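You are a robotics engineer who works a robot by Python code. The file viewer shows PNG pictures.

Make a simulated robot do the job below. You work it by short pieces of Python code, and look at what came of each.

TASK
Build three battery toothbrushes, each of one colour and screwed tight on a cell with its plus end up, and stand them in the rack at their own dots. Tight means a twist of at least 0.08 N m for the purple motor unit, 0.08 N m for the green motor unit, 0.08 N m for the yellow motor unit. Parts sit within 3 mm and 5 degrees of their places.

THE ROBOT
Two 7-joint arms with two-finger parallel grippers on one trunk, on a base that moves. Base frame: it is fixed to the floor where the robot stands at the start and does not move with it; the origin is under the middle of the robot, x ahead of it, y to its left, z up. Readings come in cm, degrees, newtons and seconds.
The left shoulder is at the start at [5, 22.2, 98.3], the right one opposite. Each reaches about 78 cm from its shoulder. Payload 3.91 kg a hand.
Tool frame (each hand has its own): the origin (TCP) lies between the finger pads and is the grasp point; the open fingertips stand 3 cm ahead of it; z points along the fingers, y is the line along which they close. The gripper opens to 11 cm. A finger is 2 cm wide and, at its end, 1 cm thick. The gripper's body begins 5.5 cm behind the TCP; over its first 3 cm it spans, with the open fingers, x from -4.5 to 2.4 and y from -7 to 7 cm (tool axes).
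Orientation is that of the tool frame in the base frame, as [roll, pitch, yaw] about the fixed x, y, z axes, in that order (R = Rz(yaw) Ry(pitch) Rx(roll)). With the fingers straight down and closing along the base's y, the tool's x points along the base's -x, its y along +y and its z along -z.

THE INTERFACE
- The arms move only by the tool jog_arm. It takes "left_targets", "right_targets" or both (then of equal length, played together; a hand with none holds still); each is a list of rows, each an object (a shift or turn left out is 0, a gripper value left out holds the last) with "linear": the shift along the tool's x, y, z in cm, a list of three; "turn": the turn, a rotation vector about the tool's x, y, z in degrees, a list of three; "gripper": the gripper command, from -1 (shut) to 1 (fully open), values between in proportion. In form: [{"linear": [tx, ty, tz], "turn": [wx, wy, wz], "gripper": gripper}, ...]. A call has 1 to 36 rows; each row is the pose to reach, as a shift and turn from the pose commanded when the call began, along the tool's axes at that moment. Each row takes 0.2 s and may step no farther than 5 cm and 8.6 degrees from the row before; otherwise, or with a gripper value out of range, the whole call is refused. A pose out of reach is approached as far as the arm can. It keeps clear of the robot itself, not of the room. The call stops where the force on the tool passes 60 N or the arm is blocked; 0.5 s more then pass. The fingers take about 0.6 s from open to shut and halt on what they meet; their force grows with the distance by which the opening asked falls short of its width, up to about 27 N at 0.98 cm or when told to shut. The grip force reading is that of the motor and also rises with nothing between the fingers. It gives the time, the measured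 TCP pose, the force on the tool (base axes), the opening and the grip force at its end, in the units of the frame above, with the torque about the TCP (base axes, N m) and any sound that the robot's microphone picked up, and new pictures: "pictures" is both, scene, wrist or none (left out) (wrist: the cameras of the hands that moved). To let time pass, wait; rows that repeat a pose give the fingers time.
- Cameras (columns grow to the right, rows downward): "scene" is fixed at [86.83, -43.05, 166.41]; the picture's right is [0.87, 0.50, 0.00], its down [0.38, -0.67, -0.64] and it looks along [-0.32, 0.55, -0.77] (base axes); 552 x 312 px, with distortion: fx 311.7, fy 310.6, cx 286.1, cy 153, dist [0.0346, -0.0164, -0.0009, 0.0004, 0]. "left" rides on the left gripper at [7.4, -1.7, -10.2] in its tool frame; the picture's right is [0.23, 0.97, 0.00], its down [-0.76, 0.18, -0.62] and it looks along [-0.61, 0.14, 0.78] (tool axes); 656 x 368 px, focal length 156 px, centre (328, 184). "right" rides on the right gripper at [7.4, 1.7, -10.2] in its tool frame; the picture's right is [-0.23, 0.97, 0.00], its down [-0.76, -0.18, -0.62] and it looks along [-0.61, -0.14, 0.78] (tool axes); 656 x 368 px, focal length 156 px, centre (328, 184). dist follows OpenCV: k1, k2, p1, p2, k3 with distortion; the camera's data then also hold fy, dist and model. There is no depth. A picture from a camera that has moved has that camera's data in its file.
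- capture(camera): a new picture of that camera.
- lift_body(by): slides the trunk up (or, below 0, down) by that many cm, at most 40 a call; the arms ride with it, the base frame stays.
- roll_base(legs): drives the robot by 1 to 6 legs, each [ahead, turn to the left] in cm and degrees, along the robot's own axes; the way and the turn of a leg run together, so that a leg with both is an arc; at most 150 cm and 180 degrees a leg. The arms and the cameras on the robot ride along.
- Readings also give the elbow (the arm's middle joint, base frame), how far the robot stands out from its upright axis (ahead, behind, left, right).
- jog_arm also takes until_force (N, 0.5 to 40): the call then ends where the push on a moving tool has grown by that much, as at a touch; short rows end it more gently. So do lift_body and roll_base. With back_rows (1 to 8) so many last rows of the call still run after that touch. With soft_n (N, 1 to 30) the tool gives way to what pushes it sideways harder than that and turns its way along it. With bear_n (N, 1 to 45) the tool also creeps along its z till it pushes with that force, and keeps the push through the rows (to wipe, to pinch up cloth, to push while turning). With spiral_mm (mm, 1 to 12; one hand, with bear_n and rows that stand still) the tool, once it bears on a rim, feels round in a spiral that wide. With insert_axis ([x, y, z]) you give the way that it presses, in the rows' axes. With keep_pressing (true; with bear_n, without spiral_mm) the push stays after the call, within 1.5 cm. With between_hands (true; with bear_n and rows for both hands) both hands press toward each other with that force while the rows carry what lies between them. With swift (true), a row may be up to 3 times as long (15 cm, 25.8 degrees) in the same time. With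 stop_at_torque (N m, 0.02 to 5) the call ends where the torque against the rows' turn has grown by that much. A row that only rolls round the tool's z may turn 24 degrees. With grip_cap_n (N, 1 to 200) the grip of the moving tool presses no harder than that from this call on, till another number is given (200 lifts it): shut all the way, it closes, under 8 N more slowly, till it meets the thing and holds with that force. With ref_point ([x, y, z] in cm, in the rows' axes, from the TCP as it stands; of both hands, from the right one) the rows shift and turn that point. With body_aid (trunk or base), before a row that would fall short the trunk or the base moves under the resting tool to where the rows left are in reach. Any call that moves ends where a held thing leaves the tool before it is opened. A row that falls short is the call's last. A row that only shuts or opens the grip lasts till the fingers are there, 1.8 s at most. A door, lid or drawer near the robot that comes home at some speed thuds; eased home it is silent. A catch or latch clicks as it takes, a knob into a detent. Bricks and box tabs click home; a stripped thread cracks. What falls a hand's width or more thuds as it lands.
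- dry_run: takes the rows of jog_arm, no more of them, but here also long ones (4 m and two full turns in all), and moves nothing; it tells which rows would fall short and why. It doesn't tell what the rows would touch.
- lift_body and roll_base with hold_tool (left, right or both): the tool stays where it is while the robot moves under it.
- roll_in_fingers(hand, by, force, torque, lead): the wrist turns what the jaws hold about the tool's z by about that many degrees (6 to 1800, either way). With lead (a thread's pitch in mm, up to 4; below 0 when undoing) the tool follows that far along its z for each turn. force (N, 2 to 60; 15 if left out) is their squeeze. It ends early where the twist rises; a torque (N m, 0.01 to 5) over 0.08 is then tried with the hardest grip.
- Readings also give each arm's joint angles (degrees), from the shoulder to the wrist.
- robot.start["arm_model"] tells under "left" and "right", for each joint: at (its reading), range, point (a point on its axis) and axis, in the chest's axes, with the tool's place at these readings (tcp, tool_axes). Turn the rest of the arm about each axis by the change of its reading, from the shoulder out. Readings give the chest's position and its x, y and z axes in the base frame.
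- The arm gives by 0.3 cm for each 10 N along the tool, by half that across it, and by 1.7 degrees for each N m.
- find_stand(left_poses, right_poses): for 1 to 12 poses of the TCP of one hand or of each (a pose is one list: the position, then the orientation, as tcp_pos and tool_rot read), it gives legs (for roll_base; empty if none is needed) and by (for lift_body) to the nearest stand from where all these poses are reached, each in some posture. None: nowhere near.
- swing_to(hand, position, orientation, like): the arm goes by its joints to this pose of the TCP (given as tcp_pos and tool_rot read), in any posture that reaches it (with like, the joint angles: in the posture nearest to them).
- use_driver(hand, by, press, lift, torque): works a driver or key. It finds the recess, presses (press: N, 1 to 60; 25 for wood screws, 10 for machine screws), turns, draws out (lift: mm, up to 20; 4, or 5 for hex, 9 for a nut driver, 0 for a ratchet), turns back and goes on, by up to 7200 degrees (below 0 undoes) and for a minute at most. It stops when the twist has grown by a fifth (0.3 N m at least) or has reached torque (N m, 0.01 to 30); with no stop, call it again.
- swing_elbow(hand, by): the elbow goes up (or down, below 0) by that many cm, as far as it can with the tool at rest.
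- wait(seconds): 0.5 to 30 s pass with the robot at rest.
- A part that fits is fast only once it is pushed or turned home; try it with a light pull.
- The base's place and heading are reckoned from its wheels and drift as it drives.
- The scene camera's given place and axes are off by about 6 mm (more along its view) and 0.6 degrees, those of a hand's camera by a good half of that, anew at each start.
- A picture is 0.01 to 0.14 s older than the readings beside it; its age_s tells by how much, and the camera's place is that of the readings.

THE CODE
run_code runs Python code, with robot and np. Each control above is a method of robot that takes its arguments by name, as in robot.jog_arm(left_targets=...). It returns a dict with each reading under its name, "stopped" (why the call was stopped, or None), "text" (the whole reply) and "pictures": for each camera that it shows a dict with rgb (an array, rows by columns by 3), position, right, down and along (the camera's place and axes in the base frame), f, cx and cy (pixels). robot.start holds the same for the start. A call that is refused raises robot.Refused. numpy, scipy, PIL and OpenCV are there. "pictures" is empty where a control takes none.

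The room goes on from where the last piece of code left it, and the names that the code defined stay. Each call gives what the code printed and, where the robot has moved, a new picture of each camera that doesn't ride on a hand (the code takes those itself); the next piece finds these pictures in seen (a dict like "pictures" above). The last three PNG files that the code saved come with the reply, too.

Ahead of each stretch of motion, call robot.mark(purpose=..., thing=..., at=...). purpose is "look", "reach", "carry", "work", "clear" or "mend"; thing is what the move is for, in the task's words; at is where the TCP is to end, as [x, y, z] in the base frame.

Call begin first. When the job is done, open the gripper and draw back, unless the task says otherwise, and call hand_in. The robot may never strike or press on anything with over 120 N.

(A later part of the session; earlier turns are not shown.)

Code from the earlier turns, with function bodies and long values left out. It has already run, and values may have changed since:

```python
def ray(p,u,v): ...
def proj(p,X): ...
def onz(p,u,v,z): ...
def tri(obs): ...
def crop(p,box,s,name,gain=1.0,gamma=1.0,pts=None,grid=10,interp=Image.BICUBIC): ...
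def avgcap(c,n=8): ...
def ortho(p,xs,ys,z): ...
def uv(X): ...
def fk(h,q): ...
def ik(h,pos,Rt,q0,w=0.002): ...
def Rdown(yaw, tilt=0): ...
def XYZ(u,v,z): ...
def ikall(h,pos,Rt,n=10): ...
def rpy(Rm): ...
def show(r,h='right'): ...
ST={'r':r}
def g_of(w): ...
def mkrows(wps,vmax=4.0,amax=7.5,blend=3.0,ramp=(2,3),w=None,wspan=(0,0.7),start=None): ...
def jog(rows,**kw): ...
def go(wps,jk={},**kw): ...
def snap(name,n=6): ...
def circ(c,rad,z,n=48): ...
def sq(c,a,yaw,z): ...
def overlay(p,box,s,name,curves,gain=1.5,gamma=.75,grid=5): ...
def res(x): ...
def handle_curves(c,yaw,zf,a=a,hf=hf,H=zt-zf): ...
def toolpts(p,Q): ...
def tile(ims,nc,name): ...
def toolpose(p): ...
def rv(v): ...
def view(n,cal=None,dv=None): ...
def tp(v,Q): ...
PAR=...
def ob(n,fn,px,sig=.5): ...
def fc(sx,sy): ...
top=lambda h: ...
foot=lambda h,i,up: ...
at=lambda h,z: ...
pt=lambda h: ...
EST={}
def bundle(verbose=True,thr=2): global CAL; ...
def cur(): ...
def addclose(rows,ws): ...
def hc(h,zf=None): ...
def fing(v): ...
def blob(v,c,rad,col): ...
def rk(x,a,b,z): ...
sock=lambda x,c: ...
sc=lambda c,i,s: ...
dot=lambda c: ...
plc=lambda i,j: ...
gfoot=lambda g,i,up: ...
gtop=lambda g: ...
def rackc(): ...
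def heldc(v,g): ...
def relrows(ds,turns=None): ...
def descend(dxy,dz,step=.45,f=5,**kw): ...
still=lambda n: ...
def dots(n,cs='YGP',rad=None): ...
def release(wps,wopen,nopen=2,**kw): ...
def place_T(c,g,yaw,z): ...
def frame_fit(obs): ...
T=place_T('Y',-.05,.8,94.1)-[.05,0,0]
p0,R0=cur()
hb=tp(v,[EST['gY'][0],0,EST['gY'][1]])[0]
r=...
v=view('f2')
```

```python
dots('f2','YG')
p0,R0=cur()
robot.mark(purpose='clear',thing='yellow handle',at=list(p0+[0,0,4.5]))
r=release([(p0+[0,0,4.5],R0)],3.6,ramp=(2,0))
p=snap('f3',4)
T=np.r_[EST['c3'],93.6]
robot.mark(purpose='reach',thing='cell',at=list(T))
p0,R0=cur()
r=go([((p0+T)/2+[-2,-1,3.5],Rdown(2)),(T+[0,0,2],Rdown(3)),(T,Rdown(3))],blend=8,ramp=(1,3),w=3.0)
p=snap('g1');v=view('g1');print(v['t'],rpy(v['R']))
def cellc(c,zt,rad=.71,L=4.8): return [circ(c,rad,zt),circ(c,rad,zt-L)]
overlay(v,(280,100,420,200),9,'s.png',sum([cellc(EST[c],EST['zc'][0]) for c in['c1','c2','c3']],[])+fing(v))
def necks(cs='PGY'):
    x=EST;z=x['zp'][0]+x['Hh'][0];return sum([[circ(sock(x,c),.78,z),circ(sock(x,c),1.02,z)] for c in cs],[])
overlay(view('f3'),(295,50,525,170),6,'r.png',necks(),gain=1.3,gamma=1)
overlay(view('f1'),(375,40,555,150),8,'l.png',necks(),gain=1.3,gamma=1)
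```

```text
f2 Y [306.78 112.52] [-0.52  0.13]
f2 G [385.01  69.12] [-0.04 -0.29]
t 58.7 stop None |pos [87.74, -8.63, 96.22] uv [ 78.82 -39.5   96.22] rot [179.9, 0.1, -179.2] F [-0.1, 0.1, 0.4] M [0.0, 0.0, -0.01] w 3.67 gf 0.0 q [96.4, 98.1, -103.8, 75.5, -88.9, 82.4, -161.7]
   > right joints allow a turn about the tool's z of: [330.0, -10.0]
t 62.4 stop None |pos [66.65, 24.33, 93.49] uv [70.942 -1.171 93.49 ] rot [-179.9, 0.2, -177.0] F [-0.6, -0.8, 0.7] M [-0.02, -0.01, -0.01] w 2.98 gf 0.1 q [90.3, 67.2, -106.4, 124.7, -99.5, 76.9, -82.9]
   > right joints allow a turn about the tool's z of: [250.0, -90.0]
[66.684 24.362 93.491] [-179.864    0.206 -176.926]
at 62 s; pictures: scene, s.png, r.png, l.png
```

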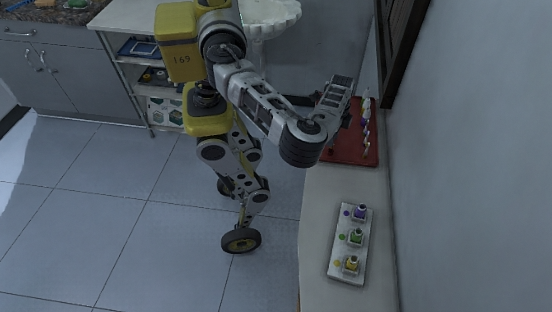

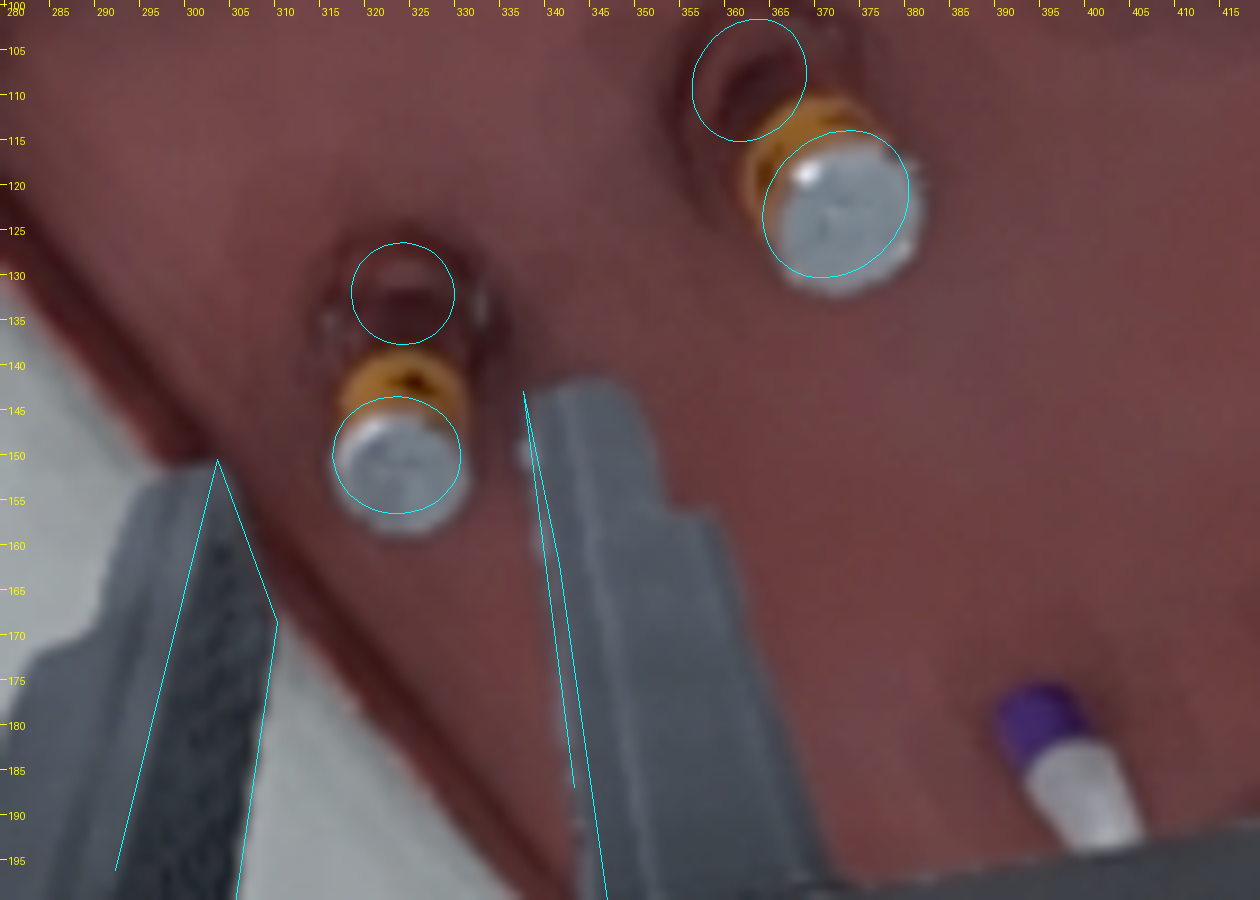

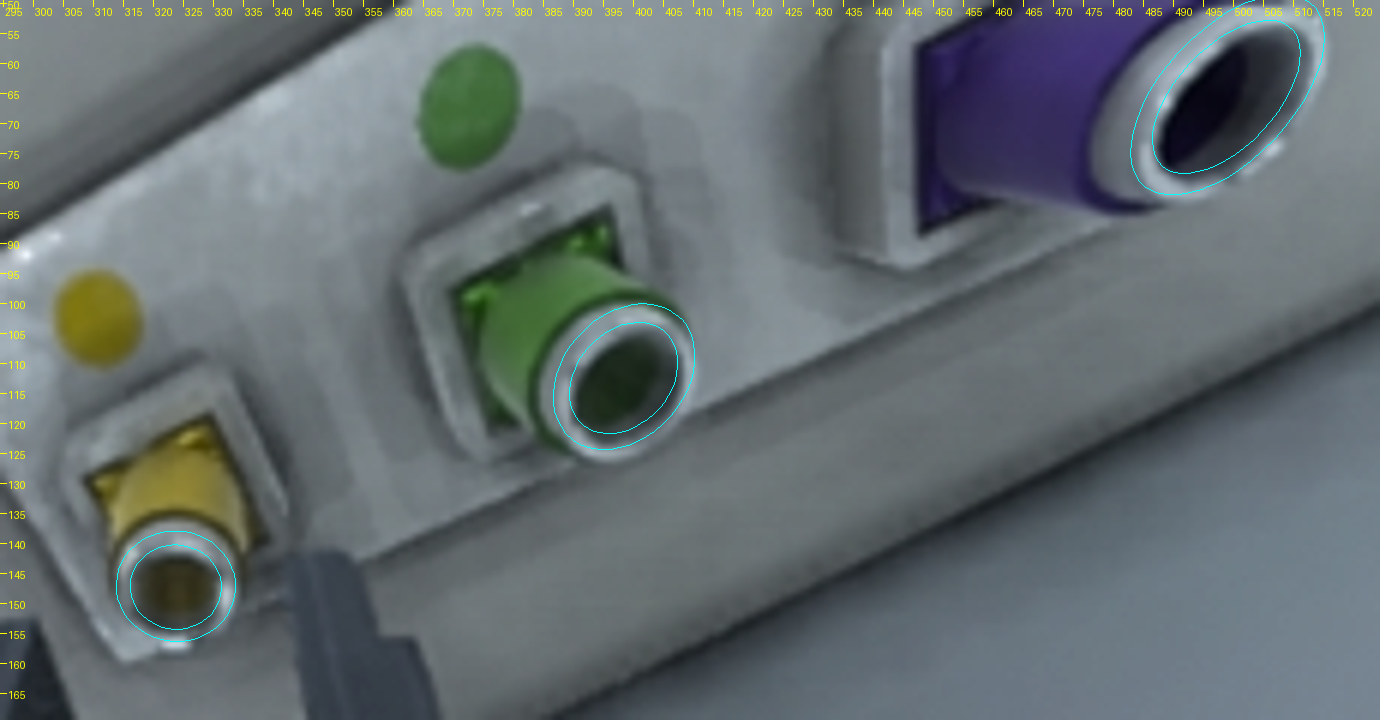

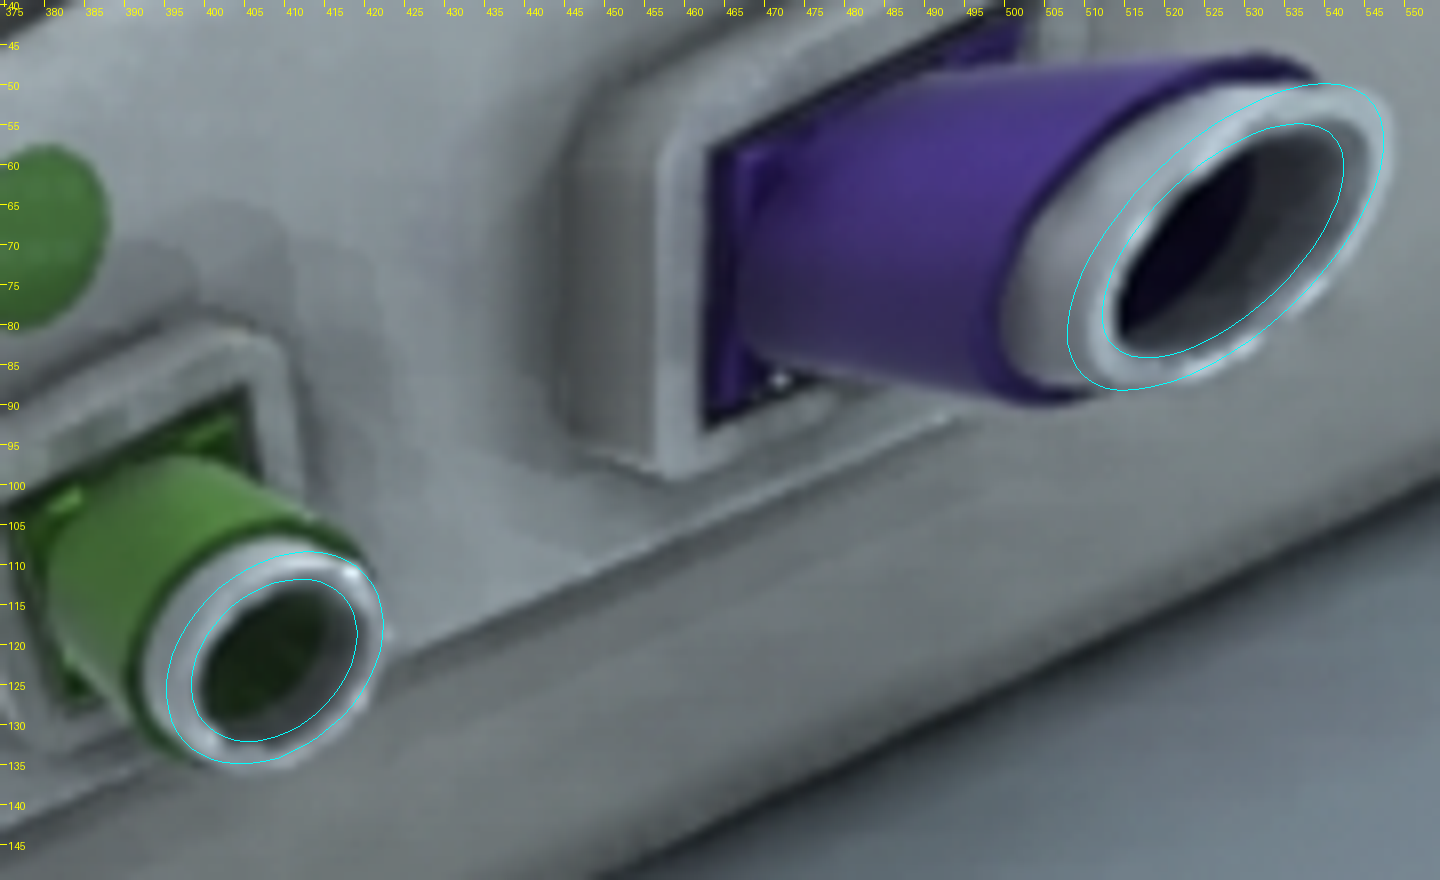

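```python
from scipy.ndimage import map_coordinates
from scipy.optimize import minimize
def samp(img,q): return map_coordinates(img,[q[:,1],q[:,0]],order=3,mode='nearest')
def fitdisc(v,c,z,rad=.7,dr=.09):
    img=v['rgb'][...,2].astype(float)
    f=lambda x:-(samp(img,proj(v,circ(x,x[2]-dr,z)))-samp(img,proj(v,circ(x,x[2]+dr,z)))).mean()
    s=minimize(f,np.r_[c[:2],rad],method='Nelder-Mead',options=dict(initial_simplex=np.r_[c[:2],rad]+np.array([[0,0,0],[.1,0,0],[0,.1,0],[0,0,.03]]),xatol=1e-3));return s.x
def fitring(v,c,z,r0=.91,dr=.2):
    img=v['rgb'].astype(float).min(2)
    f=lambda x:-np.clip(samp(img,proj(v,circ(x,r0,z)))-.5*samp(img,proj(v,circ(x,r0-dr,z)))-.5*samp(img,proj(v,circ(x,r0+dr,z))),-60,60).mean()
    s=minimize(f,np.array(c[:2]),method='Nelder-Mead',options=dict(initial_simplex=np.array(c[:2])+np.array([[0,0],[.08,0],[0,.08]]),xatol=1e-3));return s.x
ZN=EST['zp'][0]+EST['Hh'][0]
for n,cs in [('b6','P'),('d1','P'),('d2','P'),('d3','PG'),('f1','PG'),('f2','G'),('f3','PGY')]:
    for c in cs: print(n,c,(fitring(view(n),sock(EST,c),ZN)-sock(EST,c)[:2]).round(2))
v=view('g1');zc=EST['zc'][0]
c3=fitdisc(v,onz(v,324,152.2,zc),zc);c2=fitdisc(v,onz(v,373.7,123.6,zc),zc);print(c3,c2,EST['c3'],EST['c2'])
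T=np.r_[c3[:2],zc+3-1.25]
robot.mark(purpose='reach',thing='cell',at=list(T))
r=jog(addclose(mkrows([(T,Rdown(3))],vmax=2,w=2.6),[1.7,0]))
p=snap('g2');v=view('g2');print(v['t'],rpy(v['R']))
c=fitdisc(v,v['t'],zc);print(c,v['R'].T@(np.r_[c[:2],zc]-v['t']))
overlay(v,(290,120,370,200),14,'s.png',cellc(c,zc)+fing(v))
```

```text
b6 P [ 0.08 -0.04]
d1 P [0.04 0.07]
d2 P [0.06 0.08]
d3 P [0.02 0.01]
d3 G [ 0.1  -0.06]
f1 P [0.03 0.15]
f1 G [0.07 0.09]
f2 G [0.09 0.1 ]
f3 P [0.13 0.13]
f3 G [0.17 0.06]
f3 Y [ 0.12 -0.06]
[66.943 24.355  0.747] [64.995 29.263  0.731] [66.721 24.368] [64.835 29.153]
t 64.1 stop None |pos [66.9, 24.36, 90.88] uv [71.186 -1.233 90.88 ] rot [179.9, -0.4, -176.9] F [0.2, -0.6, 0.7] M [-0.03, -0.01, 0.0] w 1.3 gf 26.6 q [86.7, 66.0, -107.8, 122.2, -102.2, 73.1, -83.5]
   > right joints allow a turn about the tool's z of: [250.0, -90.0]
[66.871 24.386 90.842] [ 179.902   -0.403 -176.899]
[66.776 24.426  0.749] [0.081 0.043 1.659]
at 64 s; pictures: scene, s.png
```

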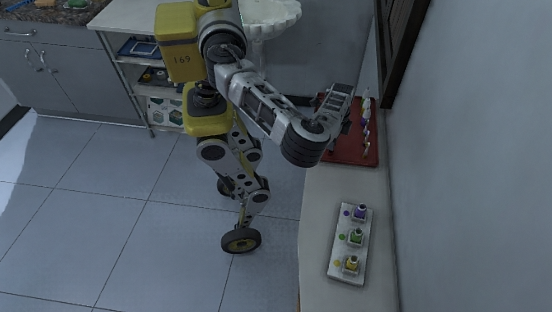

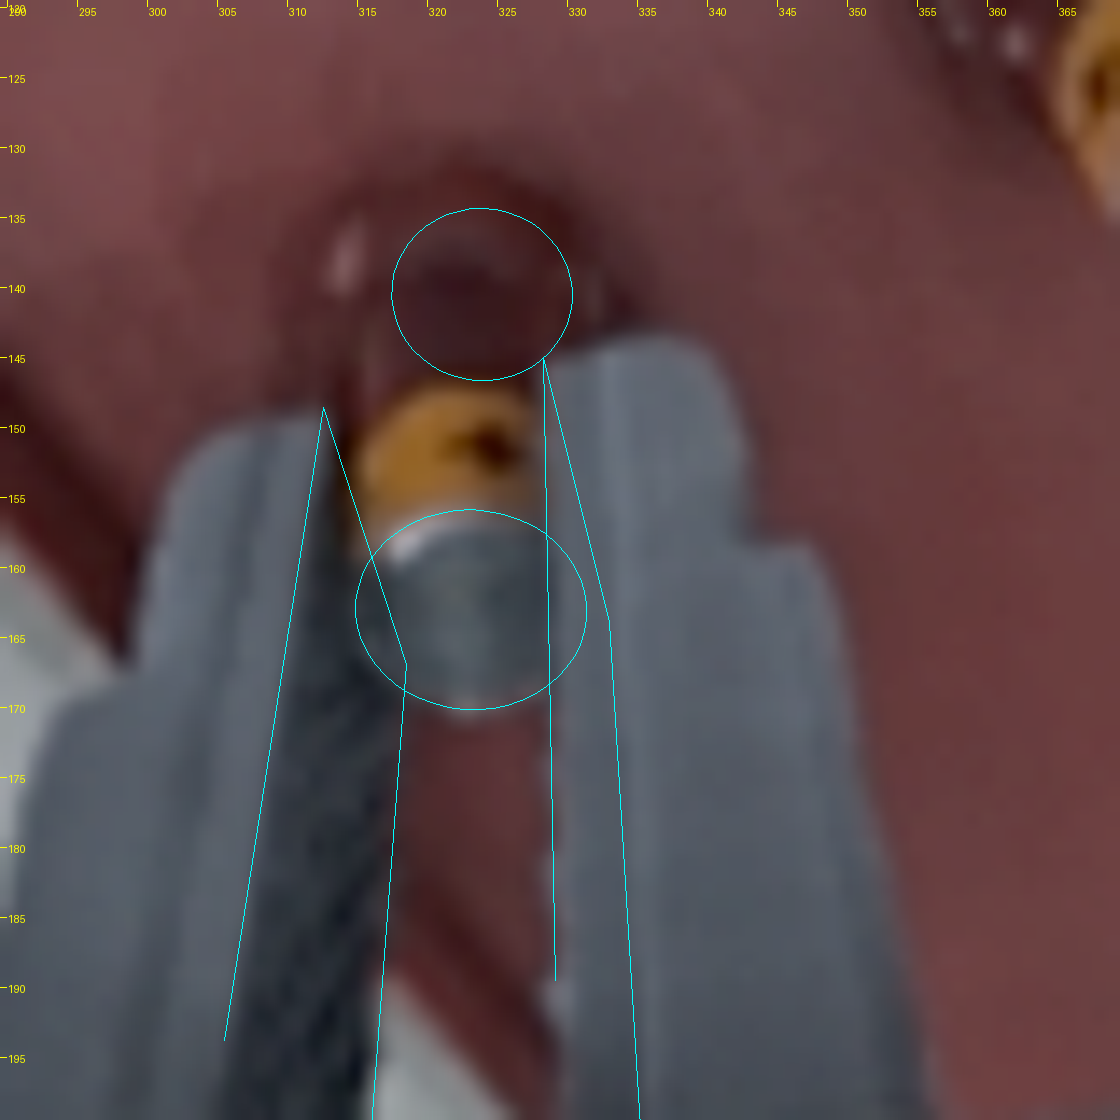

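```python
def neck(c): return np.r_[sock(EST,c)[:2]+[.05,0],ZN]
p0,R0=cur();Lc=p0[2]-84.4;print(Lc)
T=neck('Y')+[.08,0,Lc+.6]
robot.mark(purpose='carry',thing='cell',at=list(T))
r=go([(p0+[0,0,8.8],R0),(T+[-.5,1,1.8],Rdown(1)),(T,Rdown(1))],blend=3)
p=snap('h1');v=view('h1');print(v['t'],rpy(v['R']))
def heldcyl(v,x0,zs,rad): return [tp(v,circ((x0,0),rad,z)) for z in zs]
overlay(v,(295,105,355,180),15,'s.png',necks()+heldcyl(v,.08,[1.66,Lc],.71),gain=1.5,gamma=.8)
crop(v,(295,105,355,180),15,'r.png',gain=1.5,gamma=.8,grid=5)
def dotres(n,cs):
    v=view(n);o=[]
    for c in cs:
        X=dot(c)(EST,v);q=proj(v,X)[0];rr=int(0.95*156/((X-v['position'])@v['along'])*1.6+3)
        if q[1]<rr+2: continue
        b=blob(v,q,rr,0);b=blob(v,b,rr,0);o.append((onz(v,*b,X[2])-X)[:2]);print('dot',c,o[-1].round(2))
    return np.mean(o,0)
d=dotres('h1','YGP')
for c in 'GP': print(c,(fitring(v,sock(EST,c),ZN)-sock(EST,c)[:2]).round(2))
print('tip',tp(v,[.08,0,Lc]),neck('Y'))
```

```text
6.442263506560167
t 67.6 stop None |pos [87.7, -8.69, 98.43] uv [ 78.761 -39.542  98.43 ] rot [-180.0, 0.1, -179.3] F [-0.2, 0.2, 0.4] M [-0.01, -0.03, 0.02] w 1.29 gf 26.7 q [93.9, 98.5, -96.8, 76.2, -89.9, 86.9, -161.4]
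   > right joints allow a turn about the tool's z of: [330.0, -10.0]
[87.706 -8.633 98.411] [-179.996    0.06  -179.326]
dot Y [0.1  0.03]
dot G [0.09 0.04]
dot P [0.09 0.05]
G [0.18 0.11]
P [0.12 0.14]
tip [[87.633 -8.635 91.969]] [87.793 -8.596 91.34 ]
at 68 s; pictures: scene, s.png, r.png
```

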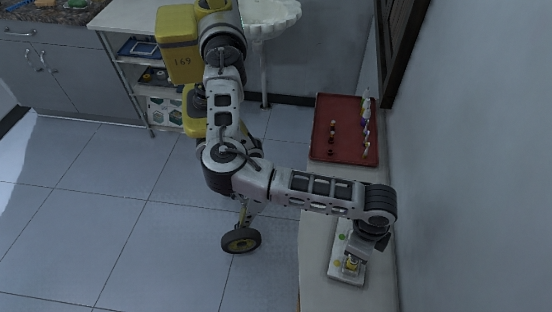

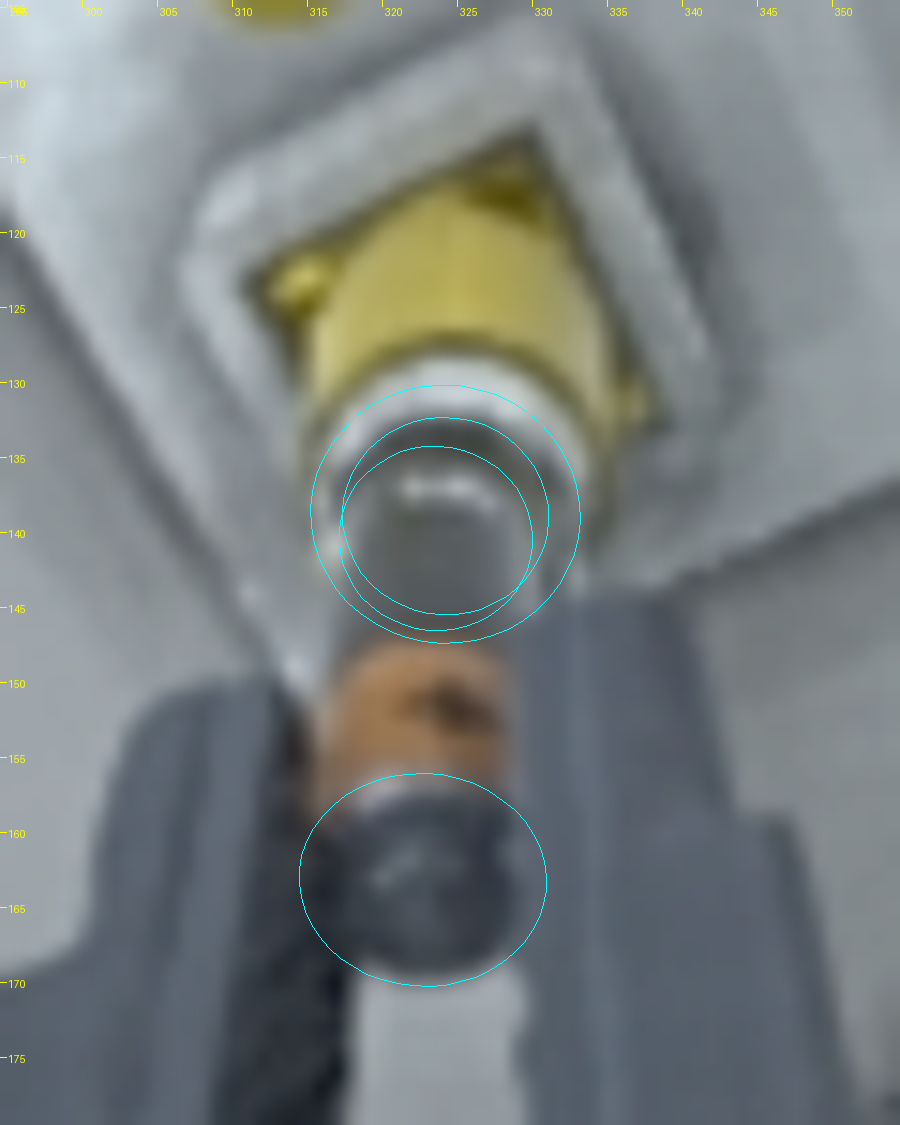

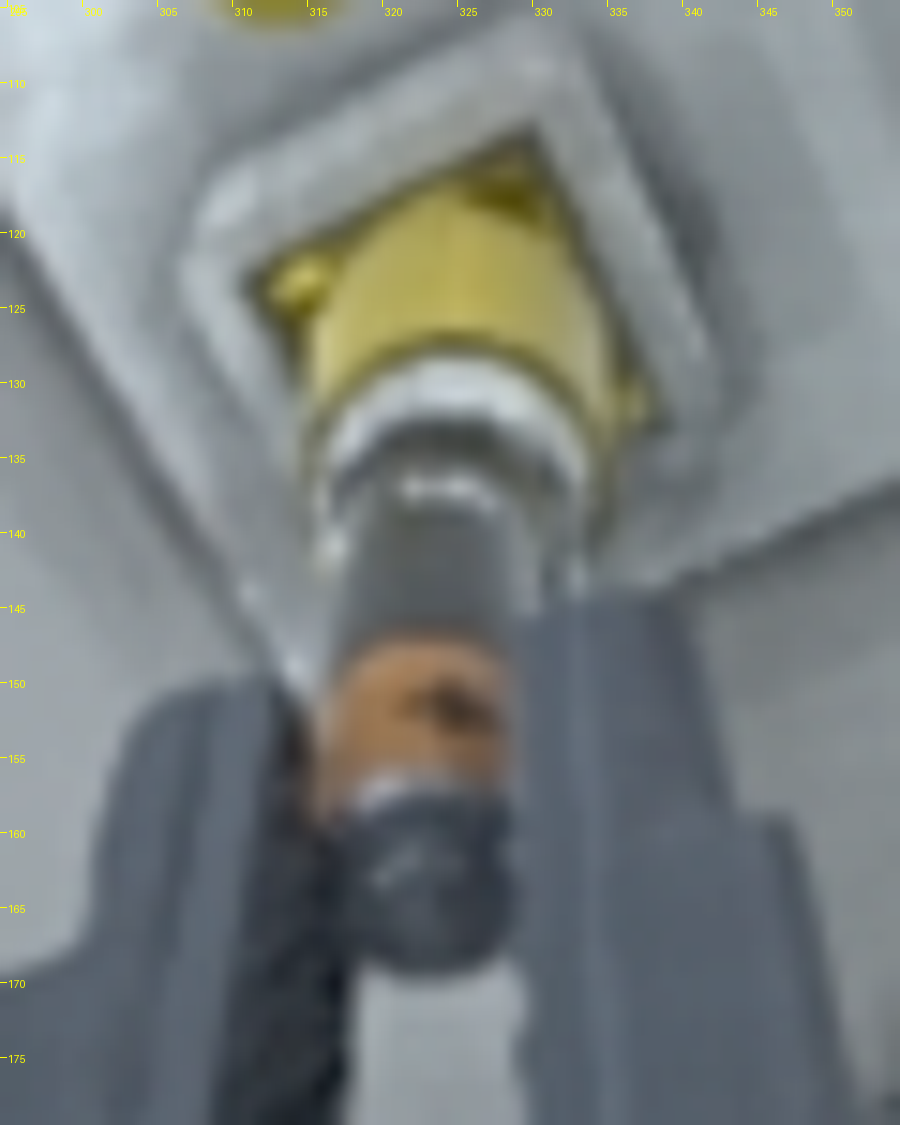

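```python
robot.mark(purpose='carry',thing='cell',at=[87.7,-8.6,94.6])
r=descend((.02,.05),3.8,f=4)
p=snap('h2');v=view('h2');print(v['t'],rpy(v['R']))
overlay(v,(295,105,355,180),15,'s.png',necks(),gain=1.5,gamma=.8)
```

```text
t 69.7 stop None |pos [87.81, -8.66, 94.7] uv [ 78.874 -39.553  94.7  ] rot [179.9, 0.1, -179.3] F [-0.7, 0.3, -0.4] M [-0.01, -0.01, 0.0] w 1.29 gf 27.2 q [90.2, 97.2, -101.3, 74.5, -87.0, 79.1, -162.0]
   > right joints allow a turn about the tool's z of: [330.0, -10.0]
[87.83  -8.626 94.668] [ 179.915    0.077 -179.289]
at 70 s; pictures: scene, s.png
```

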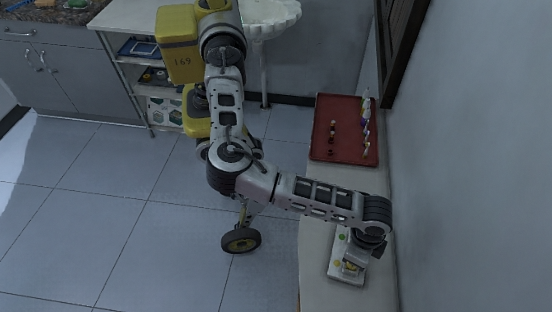

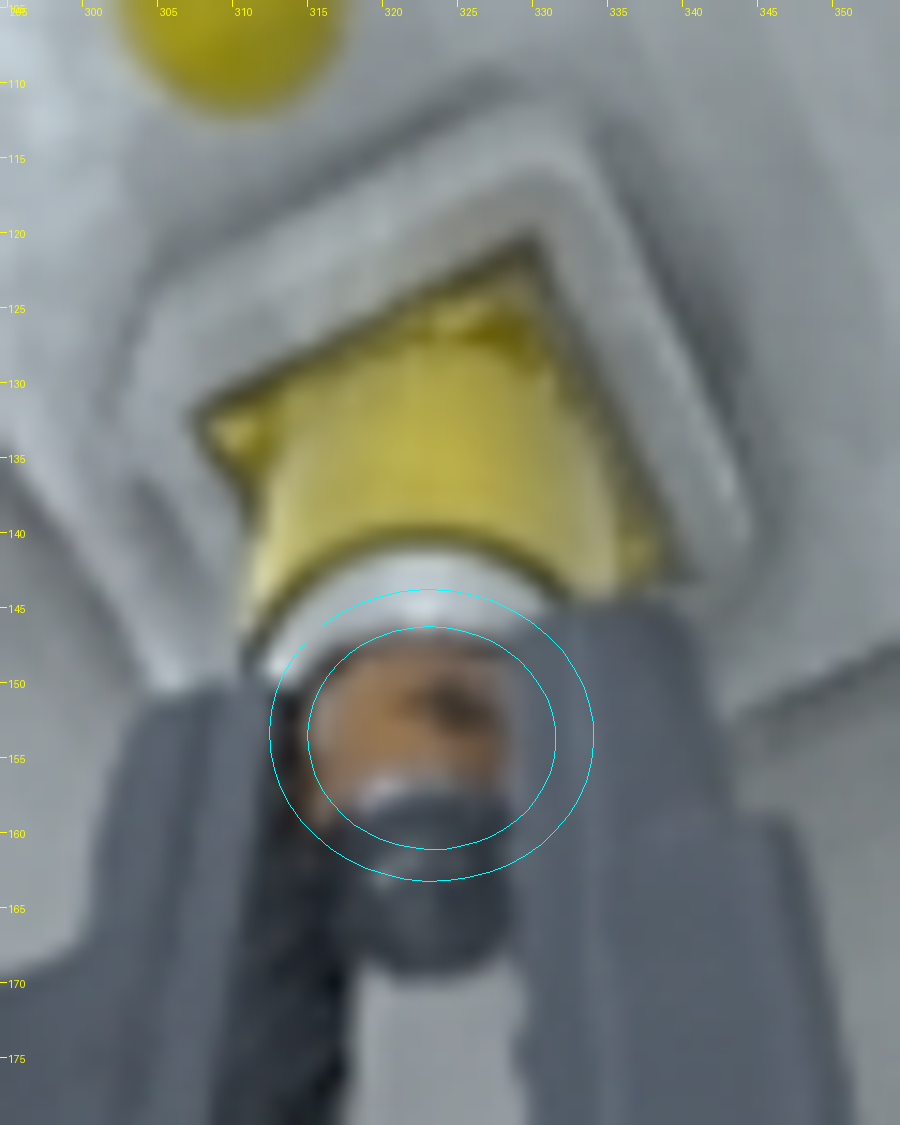

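```python
p0,R0=cur()
robot.mark(purpose='clear',thing='cell',at=list(p0+[0,0,2.5]))
r=release([(p0+[0,0,2.5],R0)],3.0,ramp=(1,0))
p=snap('h3',4);v=view('h3')
overlay(v,(295,90,425,175),10,'s.png',[],gain=1.5,gamma=.8)
```

```text
t 71.1 stop None |pos [87.8, -8.65, 97.25] uv [ 78.868 -39.54   97.25 ] rot [179.9, 0.2, -179.3] F [-0.2, -1.0, -0.3] M [0.0, -0.01, -0.02] w 3.0 gf 0.0 q [91.3, 98.2, -97.2, 75.6, -88.7, 84.1, -161.7]
   > right joints allow a turn about the tool's z of: [330.0, -10.0]
at 71 s; pictures: scene, s.png
```

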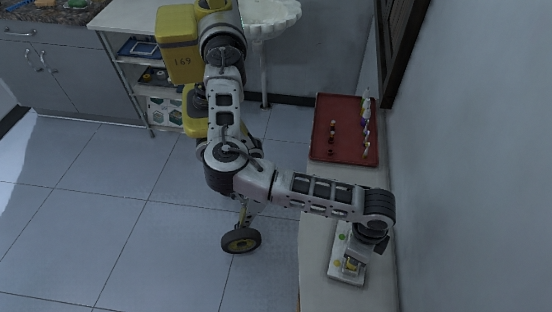

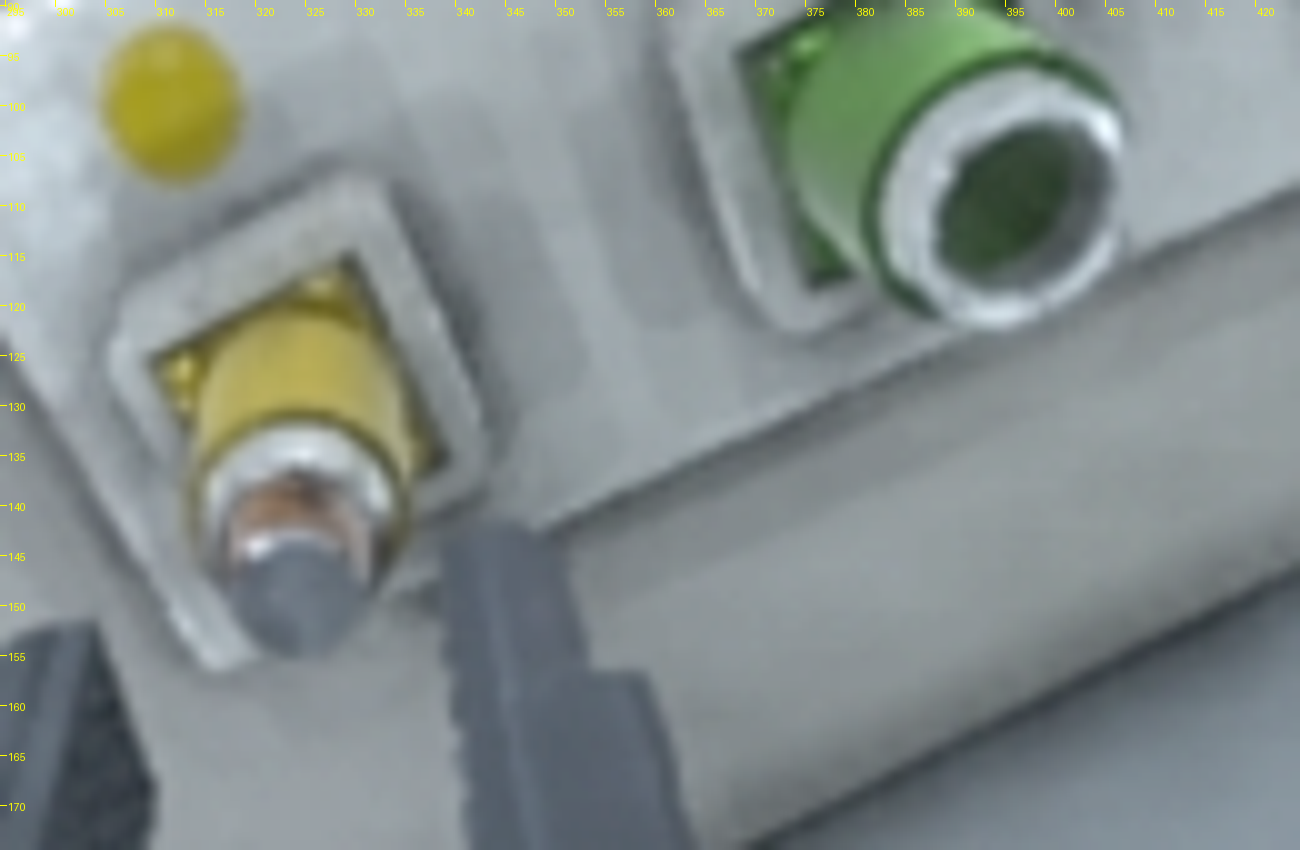

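```python
def onaxis(v,q,c):
    o,d=ray(v,*q);t=((np.array(c[:2])-o[:2])@d[:2])/(d[:2]@d[:2]);return o+t*d
d=dotres('h3','YG');print(onaxis(v,(324.2,148.9),sock(EST,'Y')[:2]+d+[.03,0]))
p0,R0=cur()
T=np.r_[64.92,29.22,93.4]
robot.mark(purpose='reach',thing='cell',at=list(T))
r=go([((p0+T)/2+[-2,-1,3],Rdown(3)),(T+[0,0,2],Rdown(5)),(T,Rdown(5))],blend=8,ramp=(1,3))
p=snap('i1');v=view('i1');print(v['t'],rpy(v['R']))
c2=fitdisc(v,T,zc);c1=fitdisc(v,EST['c1']+[.1,.05],zc);print(c2,c1)
overlay(v,(280,100,420,200),9,'s.png',cellc(c2,zc)+cellc(c1,zc)+fing(v))
```

```text
dot Y [ 0.11 -0.07]
dot G [0.07 0.01]
[87.859 -8.645 92.626]
t 74.4 stop None |pos [64.8, 29.35, 93.11] uv [71.014  4.178 93.11 ] rot [-179.7, 0.0, -174.9] F [-0.8, -0.6, 0.0] M [-0.01, 0.0, 0.01] w 3.0 gf 0.0 q [84.2, 56.5, -98.7, 120.5, -99.7, 80.3, -78.5]
   > right joints allow a turn about the tool's z of: [250.0, -90.0]
[64.838 29.341 93.096] [-179.735   -0.015 -174.859]
[64.831 29.158  0.721] [62.833 33.934  0.728]
at 74 s; pictures: scene, s.png
```

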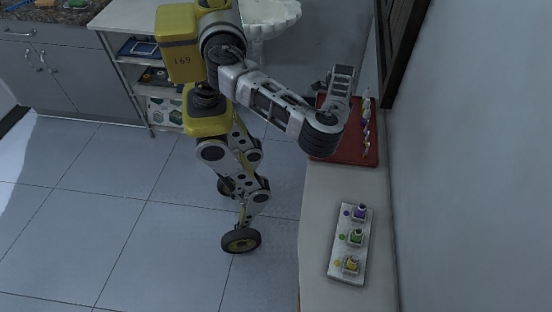

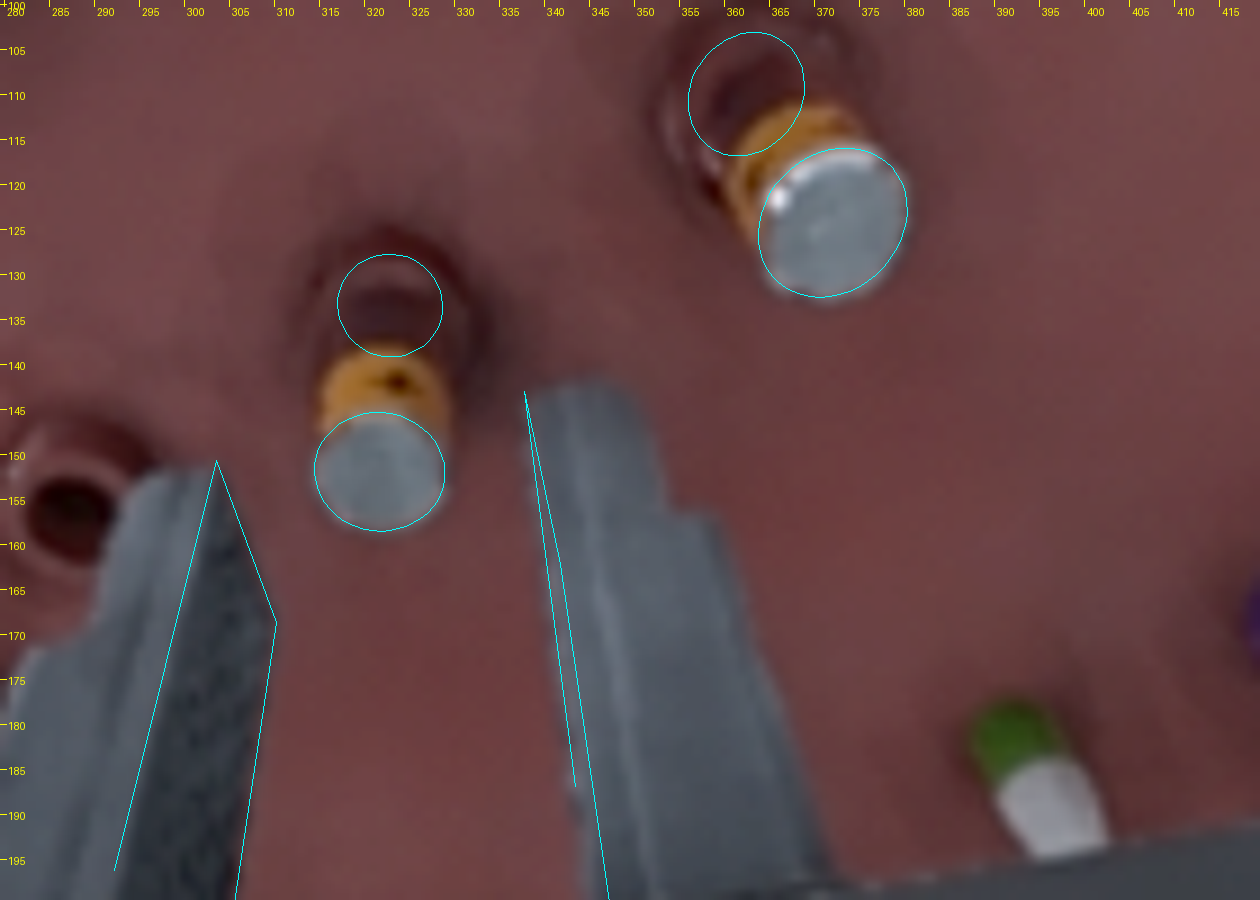

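```python
def cell_pick(c,name):
    T=np.r_[c[:2],zc+3-1.05]
    robot.mark(purpose='reach',thing='cell',at=list(T))
    r=jog(addclose(mkrows([(T,cur()[1])],vmax=2,w=2.6),[1.7,0]))
    p=snap(name);v=view(name)
    cc=fitdisc(v,v['t'],zc);g=v['R'].T@(np.r_[cc[:2],zc]-v['t']);print('in tool',g,v['t'],rpy(v['R']))
    return g,v['t'][2]-84.4
g,Lc=cell_pick(c2,'i2')
assert 1.1<ST['r']['right_gripper_width']<1.5
p0,R0=cur()
T=neck('G')+[g[0]-.08,0,Lc+.55]
robot.mark(purpose='carry',thing='cell',at=list(T))
r=go([(p0+[0,0,10],R0),(T+[-.5,1,2.6],Rdown(5)),(T,Rdown(5))],blend=3)
p=snap('j1');v=view('j1');print(v['t'],rpy(v['R']))
overlay(v,(295,105,355,180),15,'s.png',necks()+heldcyl(v,g[0],[g[2],Lc],.71),gain=1.5,gamma=.8)
crop(v,(295,105,355,180),15,'r.png',gain=1.5,gamma=.8,grid=5)
d=dotres('j1','YGP')
print('tip',tp(v,[g[0],0,Lc]),neck('G'))
```

```text
t 76.1 stop None |pos [64.97, 29.06, 91.24] uv [71.069  3.847 91.24 ] rot [-179.7, 0.0, -174.9] F [0.1, -0.4, 0.0] M [-0.03, -0.01, -0.02] w 1.26 gf 26.9 q [83.0, 56.5, -100.7, 119.9, -101.8, 78.0, -78.6]
   > right joints allow a turn about the tool's z of: [250.0, -90.0]
in tool [0.027 0.126 2.12 ] [64.925 29.062 91.304] [-179.658   -0.01  -174.862]
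t 79.6 stop None |pos [85.85, -1.34, 98.72] uv [ 79.668 -32.017  98.72 ] rot [179.7, 0.2, -175.1] F [0.5, 0.1, -0.1] M [-0.01, -0.05, -0.02] w 1.26 gf 27.1 q [86.8, 96.4, -89.4, 88.2, -89.4, 87.1, -151.7]
   > right joints allow a turn about the tool's z of: [320.0, -20.0]
[85.843 -1.311 98.765] [ 179.74     0.198 -175.028]
dot Y [ 0.03 -0.06]
dot G [ 0.03 -0.01]
dot P [0.02 0.  ]
tip [[85.837 -1.28  91.861]] [85.996 -1.308 91.34 ]
at 80 s; pictures: scene, s.png, r.png
```

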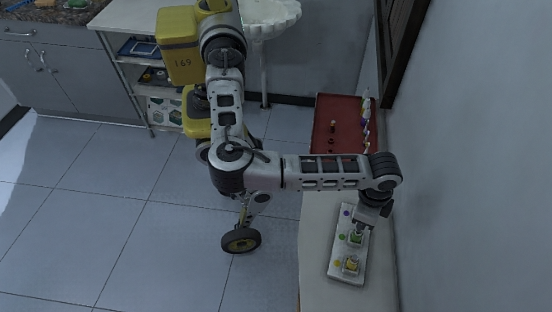

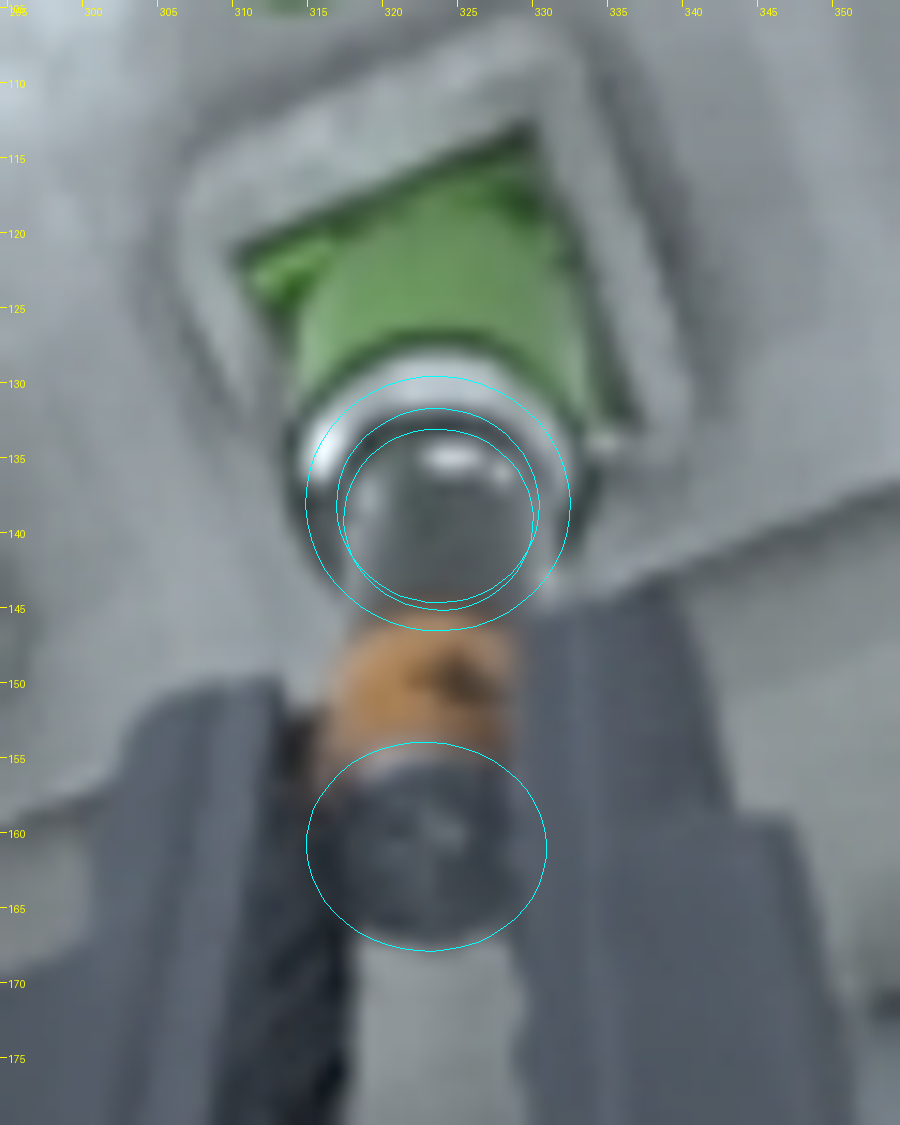

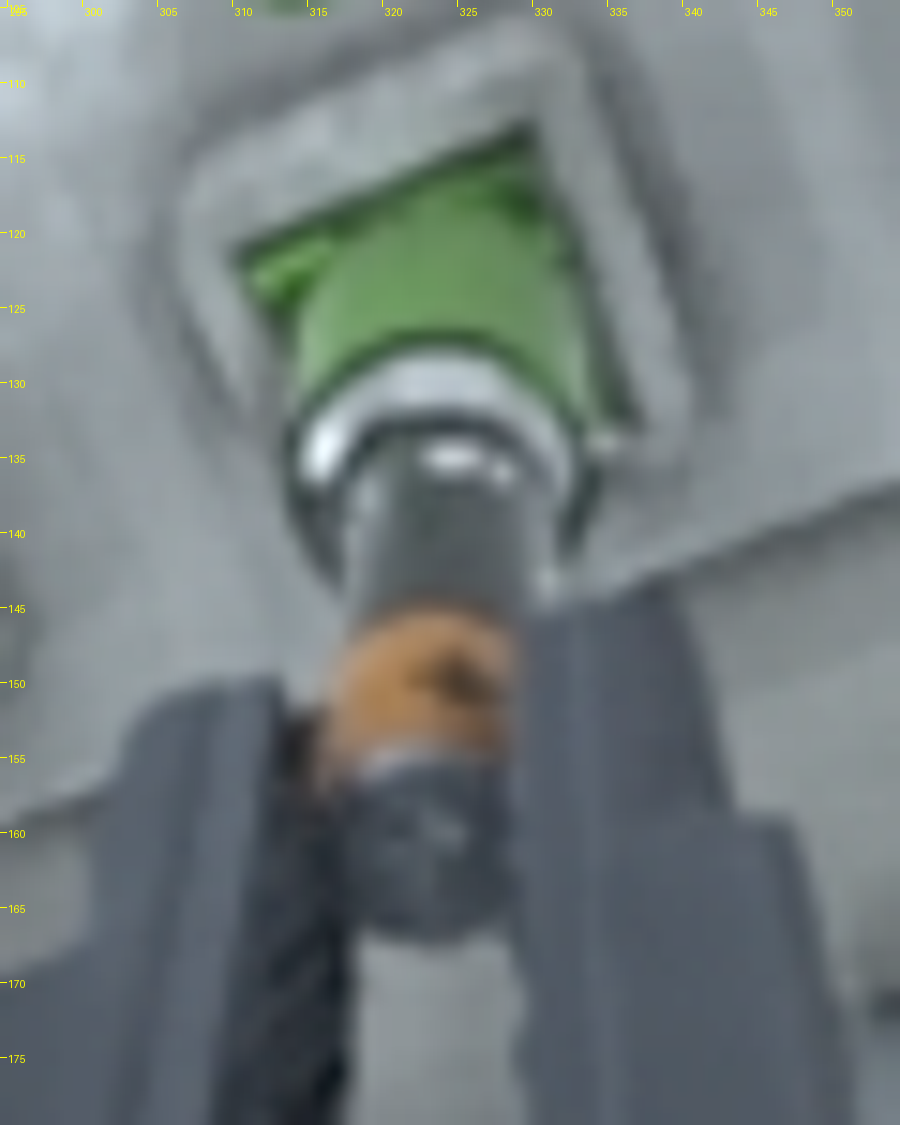

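```python
robot.mark(purpose='carry',thing='cell',at=[85.95,-1.3,94.6])
r=descend((.09,-.04),4.2,f=4)
p=snap('j2');v=view('j2');print(v['t'],rpy(v['R']))
overlay(v,(295,105,355,180),15,'s.png',necks(),gain=1.5,gamma=.8)
```

```text
t 82.5 stop stopped in row 10 (right hand): the force on the tool changed by as much as was asked; the commanded pose now lies on the row's line, as far along as the tool got |pos [85.95, -1.39, 94.67] uv [ 79.743 -32.099  94.67 ] rot [179.7, 0.2, -175.1] F [-0.7, -0.2, 0.3] M [0.02, -0.03, -0.02] w 1.26 gf 27.2 q [82.6, 95.3, -93.2, 86.8, -88.5, 79.2, -152.1]
   > right joints allow a turn about the tool's z of: [320.0, -20.0]
   > stopped in row 10 (right hand): the force on the tool changed by as much as was asked; the commanded pose now lies on the row's line, as far along as the tool got
[85.964 -1.317 94.677] [ 179.744    0.177 -175.025]
at 82 s; pictures: scene, s.png
```

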